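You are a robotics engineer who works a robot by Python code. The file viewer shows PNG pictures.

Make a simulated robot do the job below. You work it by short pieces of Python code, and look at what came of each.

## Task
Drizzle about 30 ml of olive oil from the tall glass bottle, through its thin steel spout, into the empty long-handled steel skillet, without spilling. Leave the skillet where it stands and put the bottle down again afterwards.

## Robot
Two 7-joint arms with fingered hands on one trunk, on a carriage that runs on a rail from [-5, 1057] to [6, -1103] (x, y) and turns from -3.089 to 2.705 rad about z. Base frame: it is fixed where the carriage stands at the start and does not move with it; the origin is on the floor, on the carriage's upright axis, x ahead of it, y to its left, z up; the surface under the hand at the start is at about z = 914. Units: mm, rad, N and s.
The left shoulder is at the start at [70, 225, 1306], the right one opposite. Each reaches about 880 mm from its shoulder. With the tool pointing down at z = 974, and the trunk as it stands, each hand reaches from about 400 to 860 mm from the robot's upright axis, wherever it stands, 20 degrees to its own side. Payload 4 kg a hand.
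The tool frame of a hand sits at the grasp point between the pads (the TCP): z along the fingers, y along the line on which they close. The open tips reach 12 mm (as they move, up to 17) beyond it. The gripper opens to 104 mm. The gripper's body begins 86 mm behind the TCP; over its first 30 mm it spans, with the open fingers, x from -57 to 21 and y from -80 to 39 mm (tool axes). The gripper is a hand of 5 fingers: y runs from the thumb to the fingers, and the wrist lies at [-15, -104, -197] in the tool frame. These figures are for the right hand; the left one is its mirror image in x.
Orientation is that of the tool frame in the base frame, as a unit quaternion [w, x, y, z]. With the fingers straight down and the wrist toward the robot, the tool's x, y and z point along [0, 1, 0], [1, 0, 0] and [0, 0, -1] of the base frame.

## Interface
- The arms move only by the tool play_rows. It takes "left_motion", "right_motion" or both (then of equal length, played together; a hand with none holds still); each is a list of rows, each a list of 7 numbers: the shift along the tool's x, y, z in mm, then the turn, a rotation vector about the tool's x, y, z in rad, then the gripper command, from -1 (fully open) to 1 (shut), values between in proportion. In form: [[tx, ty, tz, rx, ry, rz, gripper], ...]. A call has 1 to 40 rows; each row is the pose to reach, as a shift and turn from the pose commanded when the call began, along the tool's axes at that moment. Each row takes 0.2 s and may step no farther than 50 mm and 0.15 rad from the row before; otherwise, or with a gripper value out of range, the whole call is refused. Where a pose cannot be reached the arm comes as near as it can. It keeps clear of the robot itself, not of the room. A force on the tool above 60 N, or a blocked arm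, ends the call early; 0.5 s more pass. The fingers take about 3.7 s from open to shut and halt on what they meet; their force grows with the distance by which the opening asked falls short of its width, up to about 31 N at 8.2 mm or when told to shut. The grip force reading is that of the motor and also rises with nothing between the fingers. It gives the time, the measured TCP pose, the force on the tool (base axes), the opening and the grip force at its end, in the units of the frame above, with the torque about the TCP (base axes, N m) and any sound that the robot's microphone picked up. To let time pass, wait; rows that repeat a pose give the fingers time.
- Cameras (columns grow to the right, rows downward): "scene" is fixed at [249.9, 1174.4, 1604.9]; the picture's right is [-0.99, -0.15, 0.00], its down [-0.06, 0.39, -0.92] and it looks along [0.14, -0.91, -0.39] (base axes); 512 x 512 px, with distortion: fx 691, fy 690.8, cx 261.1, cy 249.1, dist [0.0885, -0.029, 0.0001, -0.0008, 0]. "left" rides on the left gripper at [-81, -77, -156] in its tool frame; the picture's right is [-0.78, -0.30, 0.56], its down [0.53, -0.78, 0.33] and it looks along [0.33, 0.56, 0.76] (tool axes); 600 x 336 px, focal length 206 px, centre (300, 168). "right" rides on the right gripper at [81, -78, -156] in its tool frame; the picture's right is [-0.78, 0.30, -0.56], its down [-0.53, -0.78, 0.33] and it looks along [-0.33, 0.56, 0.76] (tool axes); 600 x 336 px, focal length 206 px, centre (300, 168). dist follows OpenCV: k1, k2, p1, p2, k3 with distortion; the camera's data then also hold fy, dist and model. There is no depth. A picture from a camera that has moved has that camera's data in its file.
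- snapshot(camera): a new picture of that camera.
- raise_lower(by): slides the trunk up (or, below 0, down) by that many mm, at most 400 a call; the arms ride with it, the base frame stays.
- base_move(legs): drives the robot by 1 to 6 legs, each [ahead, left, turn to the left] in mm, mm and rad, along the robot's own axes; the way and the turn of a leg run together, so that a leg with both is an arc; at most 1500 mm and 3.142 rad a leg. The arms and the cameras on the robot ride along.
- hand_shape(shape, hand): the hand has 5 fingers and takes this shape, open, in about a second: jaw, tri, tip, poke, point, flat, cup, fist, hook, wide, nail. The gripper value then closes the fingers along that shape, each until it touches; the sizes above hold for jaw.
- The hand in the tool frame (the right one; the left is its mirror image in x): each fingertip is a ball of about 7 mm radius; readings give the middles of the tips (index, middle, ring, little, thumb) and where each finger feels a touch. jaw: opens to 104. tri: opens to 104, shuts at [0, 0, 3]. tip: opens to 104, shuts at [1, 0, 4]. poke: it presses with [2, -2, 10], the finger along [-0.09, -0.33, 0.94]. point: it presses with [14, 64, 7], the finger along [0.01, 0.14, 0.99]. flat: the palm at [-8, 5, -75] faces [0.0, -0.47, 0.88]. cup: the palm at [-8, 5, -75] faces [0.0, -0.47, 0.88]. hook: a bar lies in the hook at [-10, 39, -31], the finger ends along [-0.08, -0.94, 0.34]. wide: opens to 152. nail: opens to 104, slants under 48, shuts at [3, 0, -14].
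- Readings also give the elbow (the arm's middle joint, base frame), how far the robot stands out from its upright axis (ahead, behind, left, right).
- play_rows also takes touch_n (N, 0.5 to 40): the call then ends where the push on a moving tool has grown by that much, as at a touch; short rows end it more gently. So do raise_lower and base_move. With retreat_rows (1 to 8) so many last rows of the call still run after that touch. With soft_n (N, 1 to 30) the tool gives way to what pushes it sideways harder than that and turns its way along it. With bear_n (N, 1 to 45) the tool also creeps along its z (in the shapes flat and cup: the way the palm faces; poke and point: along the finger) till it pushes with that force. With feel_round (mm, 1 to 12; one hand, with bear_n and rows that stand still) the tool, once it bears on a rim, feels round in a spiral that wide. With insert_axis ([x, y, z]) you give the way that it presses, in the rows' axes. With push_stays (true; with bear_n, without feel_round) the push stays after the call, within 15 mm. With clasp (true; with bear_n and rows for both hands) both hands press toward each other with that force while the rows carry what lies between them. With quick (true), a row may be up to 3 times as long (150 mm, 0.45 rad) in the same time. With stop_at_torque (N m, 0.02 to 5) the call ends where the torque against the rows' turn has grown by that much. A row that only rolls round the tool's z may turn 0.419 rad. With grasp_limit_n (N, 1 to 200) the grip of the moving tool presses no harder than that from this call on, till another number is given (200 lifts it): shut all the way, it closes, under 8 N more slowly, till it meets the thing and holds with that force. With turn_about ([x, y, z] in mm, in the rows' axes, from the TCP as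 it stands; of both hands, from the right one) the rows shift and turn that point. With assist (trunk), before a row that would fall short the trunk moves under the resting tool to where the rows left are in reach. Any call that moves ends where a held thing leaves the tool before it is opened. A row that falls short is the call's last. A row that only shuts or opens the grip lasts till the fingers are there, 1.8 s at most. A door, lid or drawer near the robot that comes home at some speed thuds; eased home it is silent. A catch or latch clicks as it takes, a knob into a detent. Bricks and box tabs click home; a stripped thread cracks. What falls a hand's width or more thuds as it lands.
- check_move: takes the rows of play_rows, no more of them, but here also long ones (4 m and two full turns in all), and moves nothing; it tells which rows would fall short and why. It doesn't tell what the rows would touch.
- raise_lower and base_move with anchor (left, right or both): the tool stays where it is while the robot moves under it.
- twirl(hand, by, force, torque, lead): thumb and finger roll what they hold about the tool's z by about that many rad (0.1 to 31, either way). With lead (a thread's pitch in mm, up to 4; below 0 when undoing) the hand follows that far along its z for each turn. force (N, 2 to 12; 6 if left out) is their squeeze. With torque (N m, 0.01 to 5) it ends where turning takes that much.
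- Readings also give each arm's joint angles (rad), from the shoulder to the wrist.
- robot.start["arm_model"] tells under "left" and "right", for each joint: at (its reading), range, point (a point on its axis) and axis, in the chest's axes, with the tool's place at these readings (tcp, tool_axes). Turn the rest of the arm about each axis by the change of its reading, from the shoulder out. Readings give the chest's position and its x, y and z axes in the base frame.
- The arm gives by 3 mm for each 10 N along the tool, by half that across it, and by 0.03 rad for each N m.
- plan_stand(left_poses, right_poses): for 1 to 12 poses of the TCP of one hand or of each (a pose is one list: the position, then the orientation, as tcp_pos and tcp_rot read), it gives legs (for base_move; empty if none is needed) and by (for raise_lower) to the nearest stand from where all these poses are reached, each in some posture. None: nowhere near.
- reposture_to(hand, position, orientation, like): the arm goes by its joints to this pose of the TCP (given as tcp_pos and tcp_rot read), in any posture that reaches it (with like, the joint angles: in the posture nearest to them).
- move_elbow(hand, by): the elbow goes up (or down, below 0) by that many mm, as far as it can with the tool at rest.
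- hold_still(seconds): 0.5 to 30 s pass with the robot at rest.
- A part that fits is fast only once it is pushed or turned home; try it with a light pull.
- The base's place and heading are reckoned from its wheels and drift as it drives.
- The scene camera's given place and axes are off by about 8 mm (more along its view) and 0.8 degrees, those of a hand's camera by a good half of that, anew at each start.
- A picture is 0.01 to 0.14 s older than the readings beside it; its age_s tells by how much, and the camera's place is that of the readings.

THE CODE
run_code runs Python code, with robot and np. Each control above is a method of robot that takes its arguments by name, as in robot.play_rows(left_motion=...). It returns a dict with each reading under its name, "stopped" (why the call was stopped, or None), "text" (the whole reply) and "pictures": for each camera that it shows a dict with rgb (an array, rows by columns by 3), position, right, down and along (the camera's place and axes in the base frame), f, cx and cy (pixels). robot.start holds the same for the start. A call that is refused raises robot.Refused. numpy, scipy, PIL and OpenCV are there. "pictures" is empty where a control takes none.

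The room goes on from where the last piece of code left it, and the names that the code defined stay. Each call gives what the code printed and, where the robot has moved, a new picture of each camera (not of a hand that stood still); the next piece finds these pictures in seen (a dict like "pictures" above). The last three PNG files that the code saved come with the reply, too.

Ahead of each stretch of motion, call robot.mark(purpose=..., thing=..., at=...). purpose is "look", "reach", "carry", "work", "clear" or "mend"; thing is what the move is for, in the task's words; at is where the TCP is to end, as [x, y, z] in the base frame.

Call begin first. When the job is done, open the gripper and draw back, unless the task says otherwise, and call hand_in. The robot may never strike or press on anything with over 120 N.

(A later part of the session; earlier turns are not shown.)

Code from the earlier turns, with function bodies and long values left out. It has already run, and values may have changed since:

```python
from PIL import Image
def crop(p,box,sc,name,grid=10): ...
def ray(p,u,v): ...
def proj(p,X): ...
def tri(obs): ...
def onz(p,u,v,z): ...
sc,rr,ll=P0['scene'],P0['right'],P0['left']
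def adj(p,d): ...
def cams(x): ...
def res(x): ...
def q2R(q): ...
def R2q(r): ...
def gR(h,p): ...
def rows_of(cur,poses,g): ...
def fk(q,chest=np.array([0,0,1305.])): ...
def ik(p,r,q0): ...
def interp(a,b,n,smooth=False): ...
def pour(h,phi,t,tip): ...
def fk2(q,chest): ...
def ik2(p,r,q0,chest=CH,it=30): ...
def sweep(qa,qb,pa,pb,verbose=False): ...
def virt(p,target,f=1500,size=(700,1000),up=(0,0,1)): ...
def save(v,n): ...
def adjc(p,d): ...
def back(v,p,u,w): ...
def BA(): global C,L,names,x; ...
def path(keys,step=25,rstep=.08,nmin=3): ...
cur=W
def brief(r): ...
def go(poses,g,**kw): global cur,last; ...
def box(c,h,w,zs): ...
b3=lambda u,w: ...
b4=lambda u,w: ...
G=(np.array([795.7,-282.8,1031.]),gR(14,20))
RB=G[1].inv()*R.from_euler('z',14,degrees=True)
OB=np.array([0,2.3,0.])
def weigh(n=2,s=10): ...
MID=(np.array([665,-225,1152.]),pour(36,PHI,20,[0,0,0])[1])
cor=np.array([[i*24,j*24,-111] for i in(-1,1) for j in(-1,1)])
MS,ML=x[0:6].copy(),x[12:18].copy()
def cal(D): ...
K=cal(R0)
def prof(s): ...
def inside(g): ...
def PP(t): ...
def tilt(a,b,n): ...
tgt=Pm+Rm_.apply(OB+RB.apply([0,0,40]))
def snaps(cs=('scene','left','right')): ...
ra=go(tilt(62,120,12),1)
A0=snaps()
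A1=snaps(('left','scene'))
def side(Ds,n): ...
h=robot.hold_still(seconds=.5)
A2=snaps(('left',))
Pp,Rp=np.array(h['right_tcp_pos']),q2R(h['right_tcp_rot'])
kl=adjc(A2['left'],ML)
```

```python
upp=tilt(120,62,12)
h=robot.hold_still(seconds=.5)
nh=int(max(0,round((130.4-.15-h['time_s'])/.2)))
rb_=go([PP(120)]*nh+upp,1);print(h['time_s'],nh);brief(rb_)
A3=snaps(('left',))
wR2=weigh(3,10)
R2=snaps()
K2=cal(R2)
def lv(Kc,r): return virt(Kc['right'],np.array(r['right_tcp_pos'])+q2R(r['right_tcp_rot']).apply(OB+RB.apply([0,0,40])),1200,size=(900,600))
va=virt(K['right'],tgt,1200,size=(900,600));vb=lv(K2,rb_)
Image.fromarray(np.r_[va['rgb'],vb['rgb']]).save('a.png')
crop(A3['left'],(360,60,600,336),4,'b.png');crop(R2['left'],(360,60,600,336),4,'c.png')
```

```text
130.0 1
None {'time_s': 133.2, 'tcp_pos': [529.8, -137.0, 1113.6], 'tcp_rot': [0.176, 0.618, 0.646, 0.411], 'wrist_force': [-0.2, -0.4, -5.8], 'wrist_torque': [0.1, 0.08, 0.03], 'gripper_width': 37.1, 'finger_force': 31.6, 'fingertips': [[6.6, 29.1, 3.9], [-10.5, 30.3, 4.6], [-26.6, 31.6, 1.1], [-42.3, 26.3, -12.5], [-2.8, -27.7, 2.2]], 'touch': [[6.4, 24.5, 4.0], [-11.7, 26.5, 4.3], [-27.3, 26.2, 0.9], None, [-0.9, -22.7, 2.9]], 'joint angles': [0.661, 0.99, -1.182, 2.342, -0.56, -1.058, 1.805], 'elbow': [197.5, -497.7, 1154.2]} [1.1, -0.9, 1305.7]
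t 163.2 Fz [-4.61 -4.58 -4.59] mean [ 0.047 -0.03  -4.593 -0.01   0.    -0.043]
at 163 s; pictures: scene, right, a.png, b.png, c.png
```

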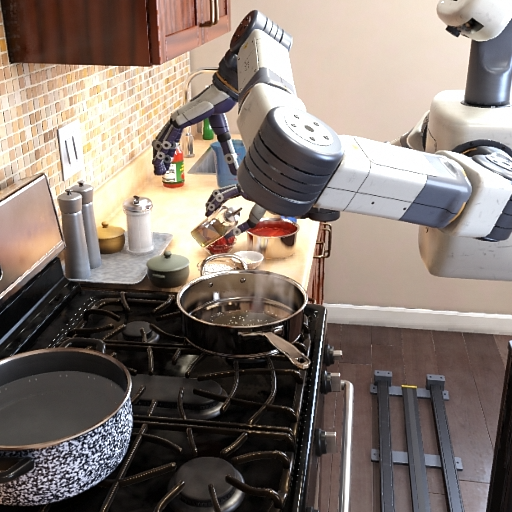

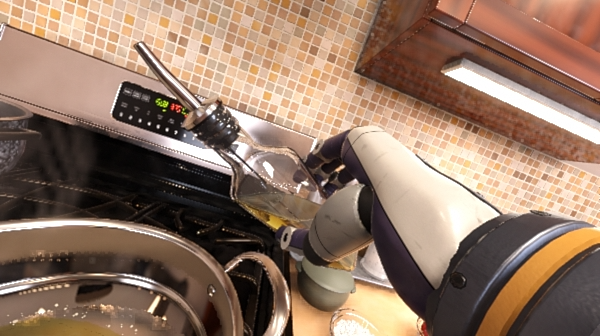

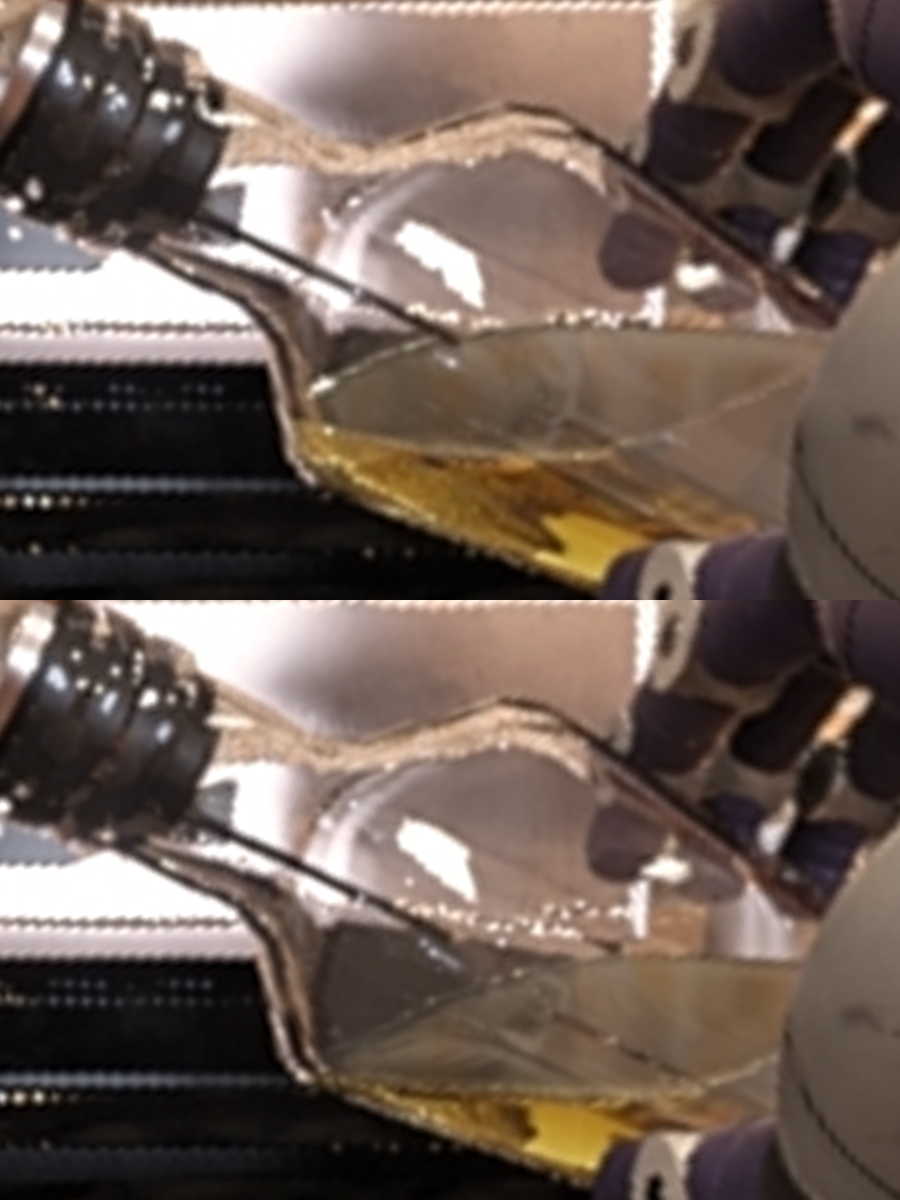

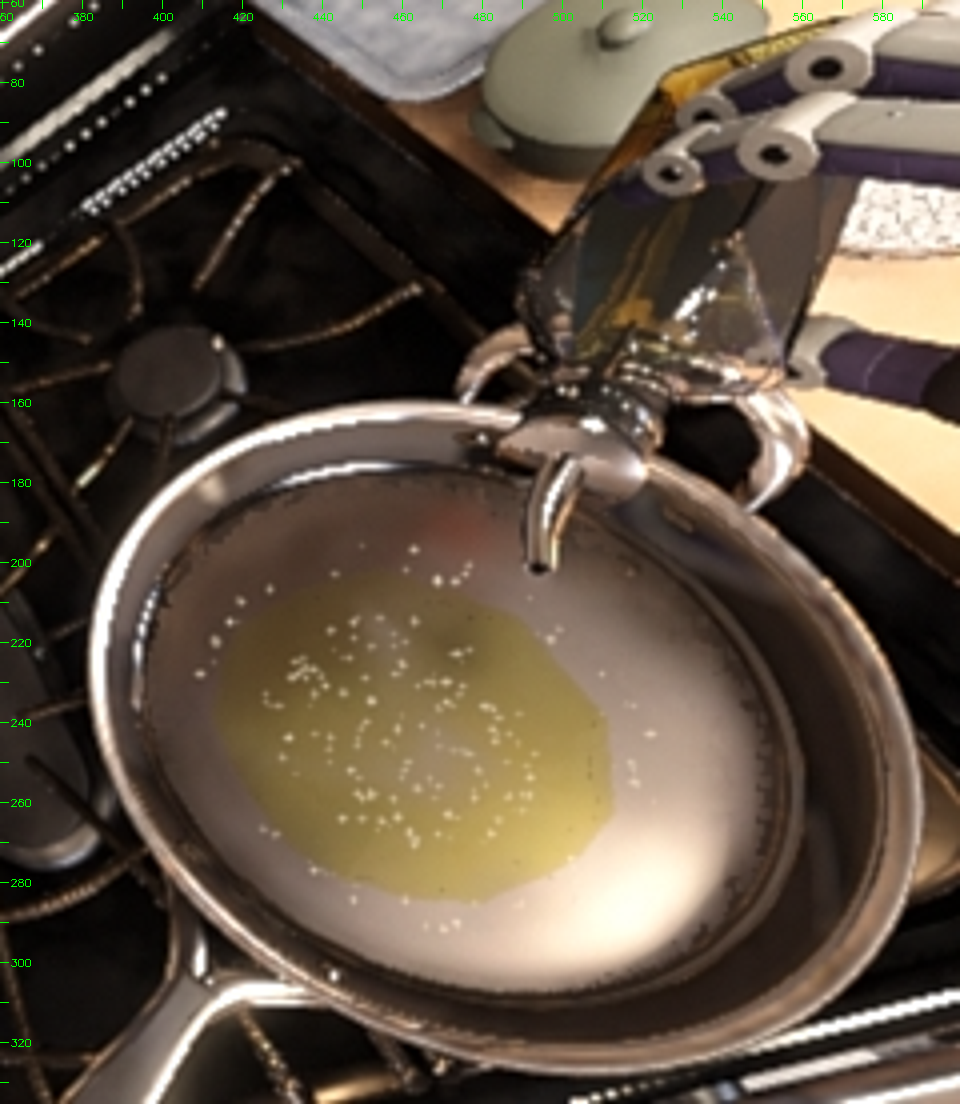

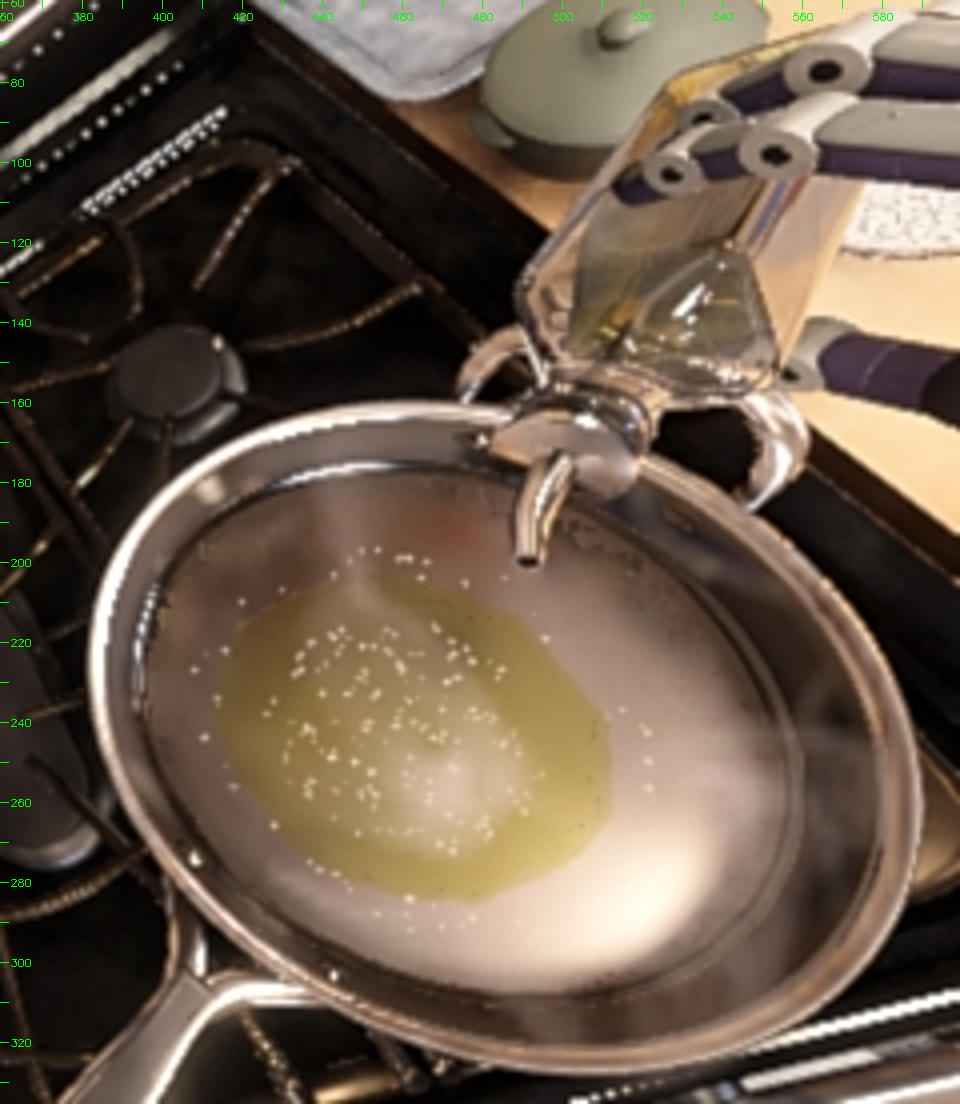

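```python
Pm2,Rm2=np.array(rb_['right_tcp_pos']),q2R(rb_['right_tcp_rot'])
tp=tri([(K2['right'],138.5,43),(K2['left'],491,199.5)]);tb=RB.inv().apply(Rm2.inv().apply(tp[0]-Pm2)-OB);print(tp,tb)
HOV=(G[0]+[-2,0,30],gR(14,22))
UP2b=(G[0]+[-22,4,105],gR(16,22))
pp=path([cur,MID,UP2b,HOV],step=22,rstep=.085);print(len(pp))
for p,rq in pp[::2]+[pp[-1]]:
    c=p+rq.apply(RB.apply(cor));print(p.round(),c.mean(0).round(),c[:,2].min().round())
ck=robot.check_move(right_motion=rows_of(cur,pp,1))['text'];print(ck)
assert ck.startswith('every')
robot.mark(purpose='carry',thing='tall glass bottle of olive oil',at=G[0].tolist())
r=go(pp,1);brief(r)
Hh=snaps();KH=cal(Hh)
v6=virt(KH['right'],np.array(r['right_tcp_pos'])+[0,0,54],600);save(v6,'a.png')
vs=virt(KH['scene'],[796,-284,1070],4500,size=(500,1000));vs0=virt(adjc(sc,MS),[796,-284,1070],4500,size=(500,1000))
Image.fromarray(np.concatenate([vs0['rgb'],vs['rgb']],1)).save('b.png')
vl1=virt(KH['left'],[796,-284,1000],2400,size=(500,800));vl0=virt(adjc(ll,ML),[796,-284,1000],2400,size=(500,800))
Image.fromarray(np.concatenate([vl0['rgb'],vl1['rgb']],1)).save('c.png')
```

```text
(array([ 462.3,  -28. , 1188.1]), [1.0, 1.0]) [-10.192   1.841 147.93 ]
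24
[ 533. -138. 1116.] [ 577. -224. 1061.] 1033.0
[ 545. -148. 1124.] [ 584. -231. 1062.] 1035.0
[ 562. -161. 1133.] [ 595. -239. 1061.] 1036.0
[ 585. -176. 1141.] [ 610. -247. 1060.] 1037.0
[ 612. -194. 1148.] [ 628. -255. 1056.] 1038.0
[ 643. -212. 1151.] [ 651. -260. 1051.] 1037.0
[ 678. -232. 1152.] [ 678. -264. 1046.] 1036.0
[ 722. -256. 1148.] [ 719. -272. 1038.] 1033.0
[ 761. -274. 1141.] [ 757. -279. 1030.] 1028.0
[ 779. -280. 1130.] [ 775. -280. 1019.] 1018.0
[ 789. -282. 1101.] [ 785. -282.  990.] 989.0
[ 793. -283. 1072.] [ 789. -284.  961.] 960.0
[ 794. -283. 1061.] [ 790. -284.  950.] 949.0
every row is in reach
right fingertips at the last pose, as now bent (base frame): [[807.0, -310.0, 1065.0], [801.0, -312.0, 1049.0], [791.0, -315.0, 1035.0], [774.0, -316.0, 1026.0], [790.0, -255.0, 1060.0]]
None {'time_s': 168.7, 'tcp_pos': [794.1, -283.5, 1060.8], 'tcp_rot': [-0.066, 0.823, 0.103, 0.555], 'wrist_force': [0.1, 0.7, -4.5], 'wrist_torque': [-0.02, 0.01, 0.03], 'gripper_width': 36.8, 'finger_force': 30.9, 'fingertips': [[5.7, 30.1, 4.5], [-11.6, 30.7, 4.5], [-27.6, 29.7, 0.5], [-42.3, 26.3, -12.5], [-0.4, -27.5, 3.3]], 'touch': [[6.3, 25.5, 3.5], [-10.9, 26.3, 3.8], [-27.8, 24.7, -0.3], None, [-0.1, -23.2, 2.2]], 'joint angles': [0.805, 0.494, -0.808, 1.314, -0.304, -1.03, 2.59], 'elbow': [300.0, -371.2, 1103.7]} [1.7, 0.5, 1305.5]
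at 169 s; pictures: scene, right, a.png, b.png, c.png
```

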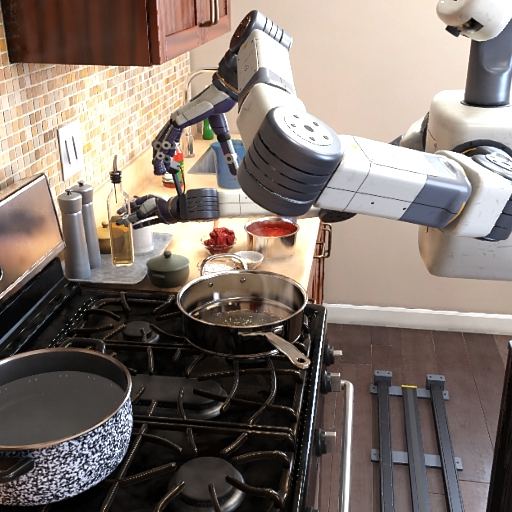

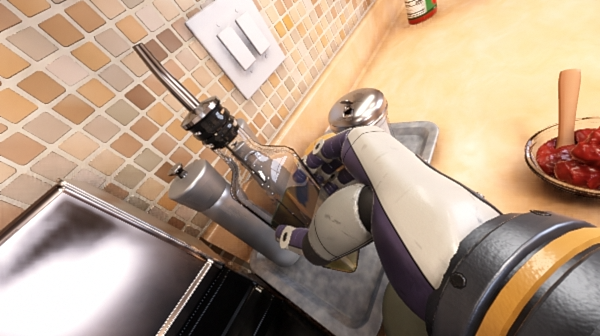

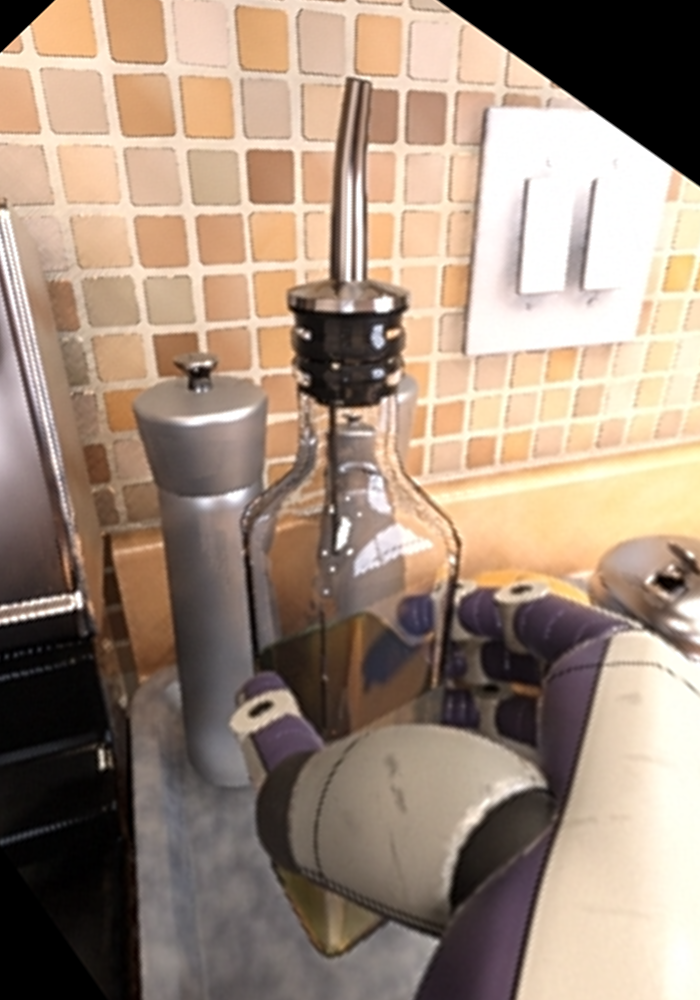

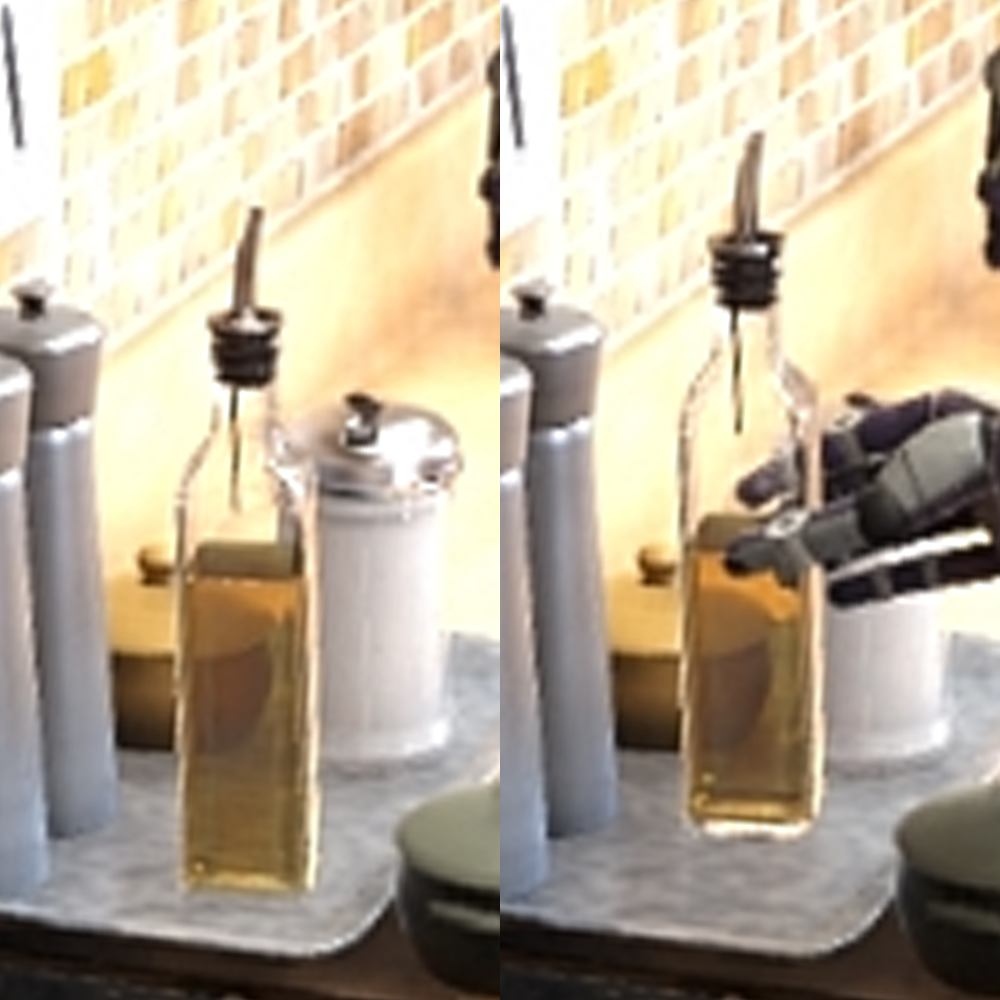

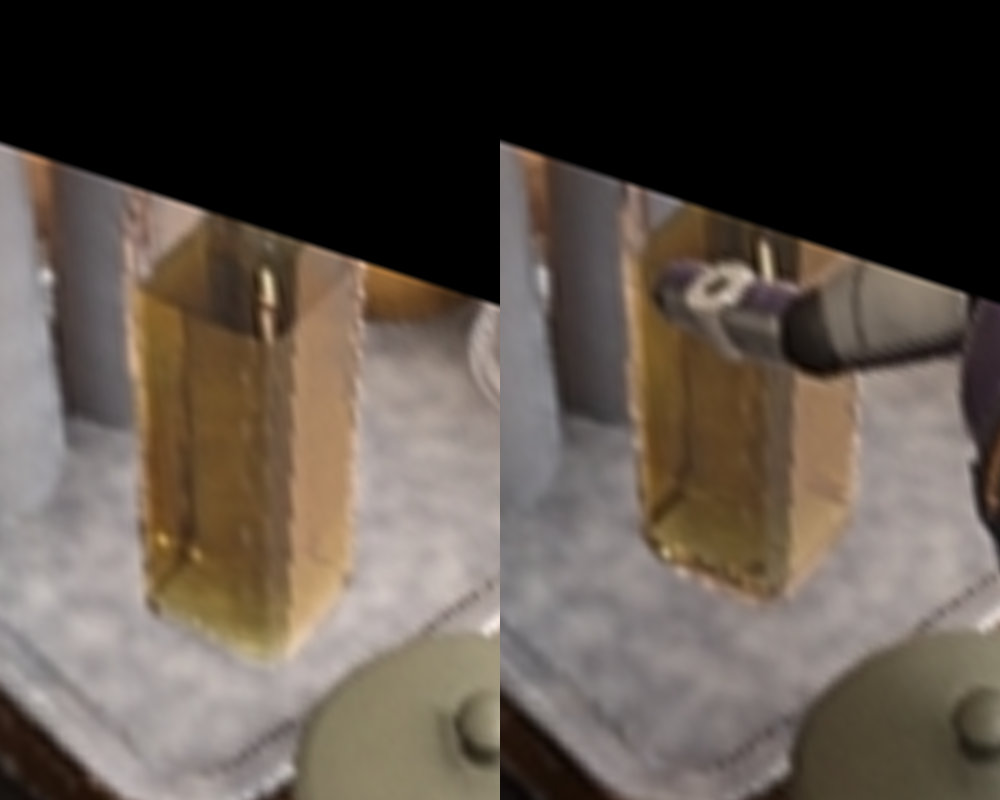

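```python
pp=[(HOV[0]+[0,0,-d],HOV[1]) for d in (5,10,15,20,24,27,29,30.5,32,33)]
r=go(pp,1,touch_n=4);print(r['text'])
h=robot.hold_still(seconds=.6);print(h['right_mean force'],h['right_tcp_pos'])
```

```text
time_s: 171.3
left_tcp_pos: [506.3, 118.1, 1303.5]
left_tcp_rot: [-0.001, 0.707, 0.708, 0.0]
left_wrist_force: [0.5, -0.2, -1.3]
left_wrist_torque: [0.0, -0.01, 0.02]
left_gripper_width: 103.7
left_finger_force: 0.0
left_shape: jaw
left_fingertips: [[-6.0, 58.0, 2.9], [11.0, 58.7, 3.4], [27.1, 60.6, 0.0], [42.9, 56.5, -19.6], [-0.4, -59.0, 2.3]]
left_joint angles: [1.92, 0.702, -1.353, 1.984, 1.374, -1.682, 1.248]
left_elbow: [326.3, 428.7, 1403.0]
right_tcp_pos: [793.5, -283.9, 1031.8]
right_tcp_rot: [-0.065, 0.822, 0.102, 0.556]
right_wrist_force: [0.9, 0.8, -2.4]
right_wrist_torque: [0.01, 0.02, 0.02]
right_gripper_width: 37.3
right_finger_force: 31.2
right_shape: jaw
right_fingertips: [[7.0, 30.3, 4.5], [-11.6, 30.7, 4.5], [-27.4, 29.8, 0.3], [-42.3, 26.3, -12.5], [0.6, -28.0, 2.4]]
right_touch: [[6.9, 25.9, 4.1], [-10.8, 24.8, 4.6], [-26.8, 24.5, 0.6], -, [0.8, -22.9, 2.8]]
right_joint angles: [0.78, 0.476, -0.827, 1.253, -0.358, -0.981, 2.656]
right_elbow: [300.2, -368.7, 1092.3]
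right joints allow a turn about the tool's z of: [3.316, -1.396]
trunk travel left (down, up): [-801.0, 139.0]
robot x, y, heading: [-3.8, -0.8, -0.004]
stands out: [819.0, 228.0, 1278.0, 1324.0]
chest position: [1.2, 0.6, 1305.7]
chest axes: [[1.0, 0.0, -0.0003], [0.0, 1.0, 0.0001], [0.0003, -0.0001, 1.0]]
stopped in row 10 (right hand): the force on the tool changed by as much as was asked; the commanded pose now lies on the row's line, as far along as the tool got
[-0.11, 0.19, -2.18] [793.6, -284.0, 1031.8]
at 172 s; pictures: scene, right
```

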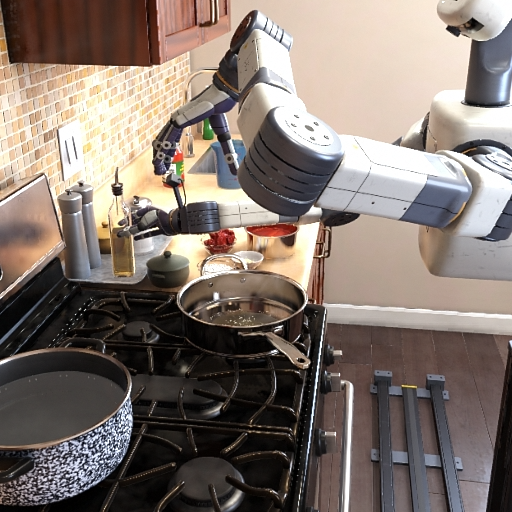

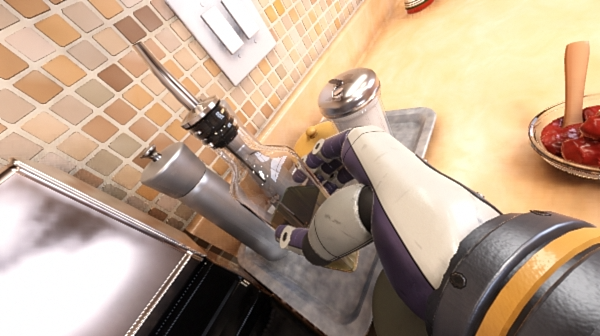

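```python
D0=(cur[0]+[0,0,-.7],cur[1]);zt=cur[1].apply([0,0,1])
END=(D0[0]-160*zt+[0,-5,35],cur[1])
robot.mark(purpose='clear',thing='tall glass bottle of olive oil',at=END[0].tolist())
r=go([D0]*8,[.3,.2,.1,0,-.15,-.3,-.45,-.6]);brief(r)
assert r['right_gripper_width']>72 and not r['stopped']
pp=path([cur,(D0[0]-80*zt,cur[1]),END],step=20)
r=go(pp,np.maximum(-1,-.6-.1*np.arange(1,len(pp)+1)));brief(r)
E=snaps();KE=cal(E)
vs=virt(KE['scene'],[796,-284,1070],4500,size=(500,1000))
Image.fromarray(np.concatenate([vs0['rgb'],vs['rgb']],1)).save('a.png')
Image.fromarray(np.concatenate([ll['rgb'][:,340:],E['left']['rgb'][:,340:]],1)).resize((1560,1008),Image.BICUBIC).save('b.png')
```

```text
None {'time_s': 174.2, 'tcp_pos': [794.0, -282.4, 1030.5], 'tcp_rot': [-0.066, 0.823, 0.101, 0.556], 'wrist_force': [0.7, 0.3, -0.7], 'mean force': [0.08, -0.1, 0.0], 'wrist_torque': [-0.01, 0.02, -0.03], 'gripper_width': 80.9, 'finger_force': 0.0, 'fingertips': [[6.2, 48.1, 4.6], [-10.8, 48.3, 4.2], [-28.6, 49.2, 0.3], [-42.4, 45.2, -14.7], [0.1, -49.2, 3.2]], 'joint angles': [0.778, 0.473, -0.827, 1.25, -0.361, -0.979, 2.66], 'elbow': [296.1, -365.7, 1094.4]} [0.1, 0.0, 1306.8]
None {'time_s': 177.2, 'tcp_pos': [648.1, -323.8, 1126.8], 'tcp_rot': [-0.066, 0.823, 0.101, 0.556], 'wrist_force': [0.3, -0.5, 0.3], 'wrist_torque': [0.03, 0.0, 0.01], 'gripper_width': 103.3, 'finger_force': 0.1, 'fingertips': [[6.3, 57.8, 3.5], [-11.6, 58.9, 3.8], [-28.9, 59.7, 0.7], [-43.4, 57.2, -19.1], [-0.3, -59.7, 2.3]], 'joint angles': [0.56, 0.867, -0.679, 1.997, -0.148, -1.319, 2.562], 'elbow': [204.3, -476.3, 1119.9]} [0.1, 0.0, 1306.8]
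at 177 s; pictures: scene, right, a.png, b.png
```

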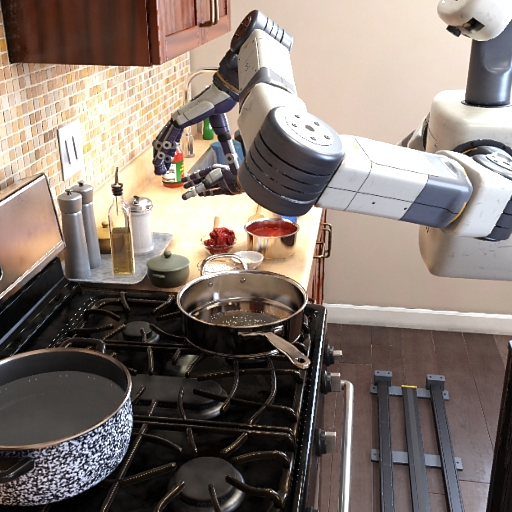

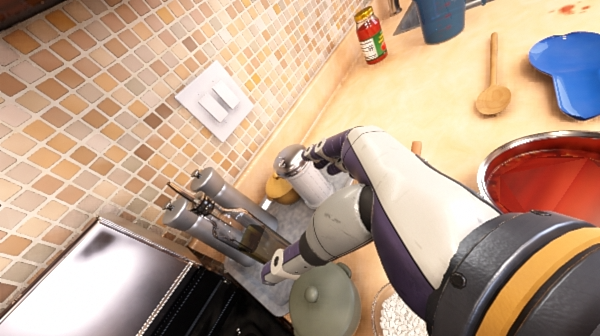

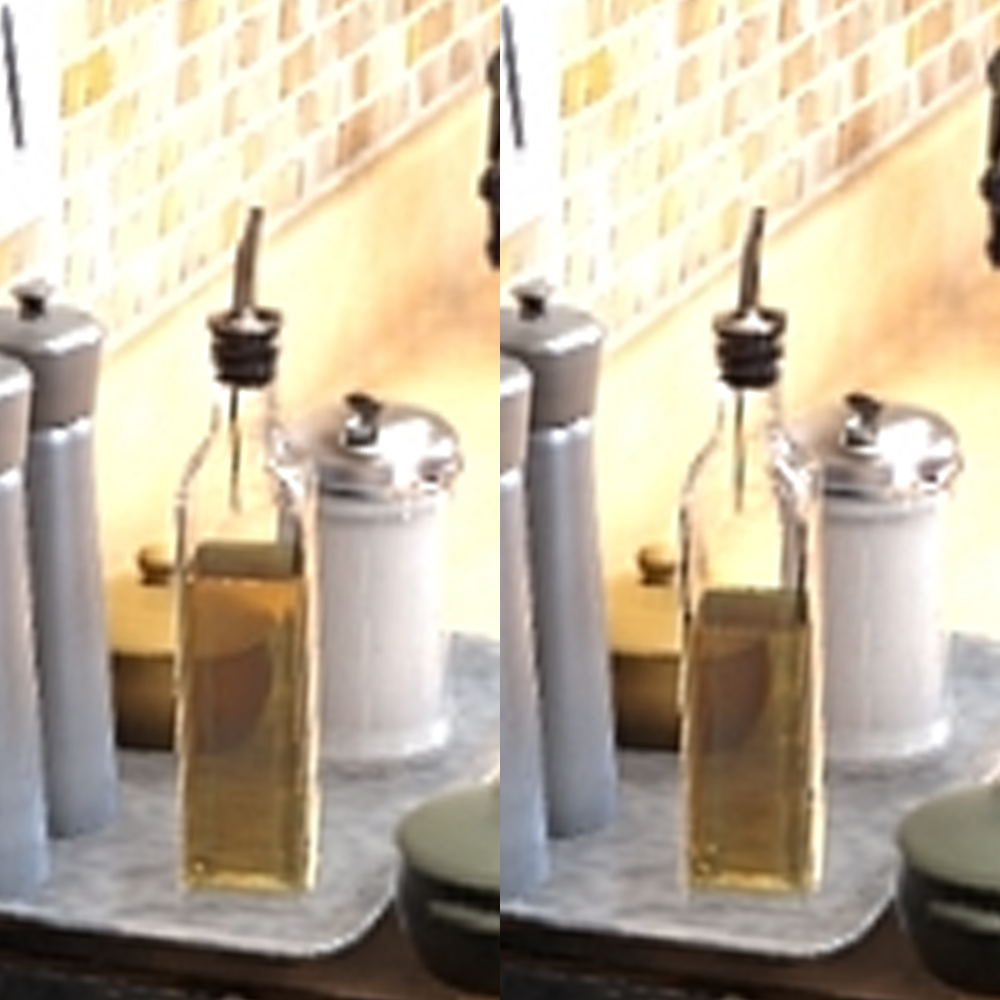

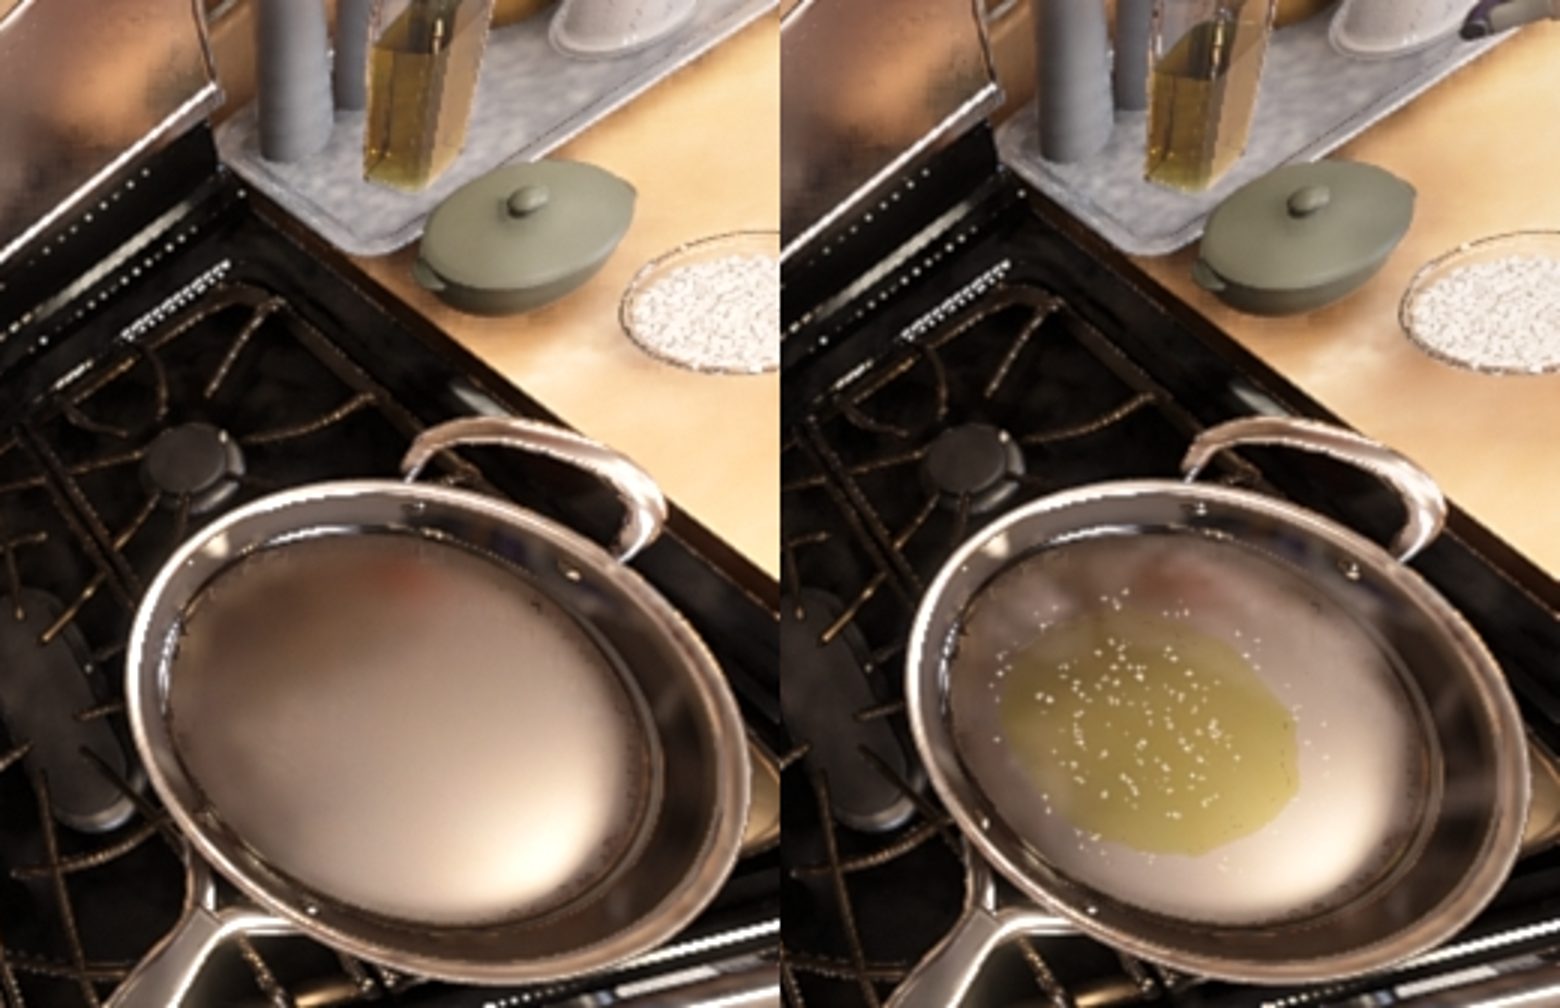

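Request:
hand_in()

```text
Handed in.
```

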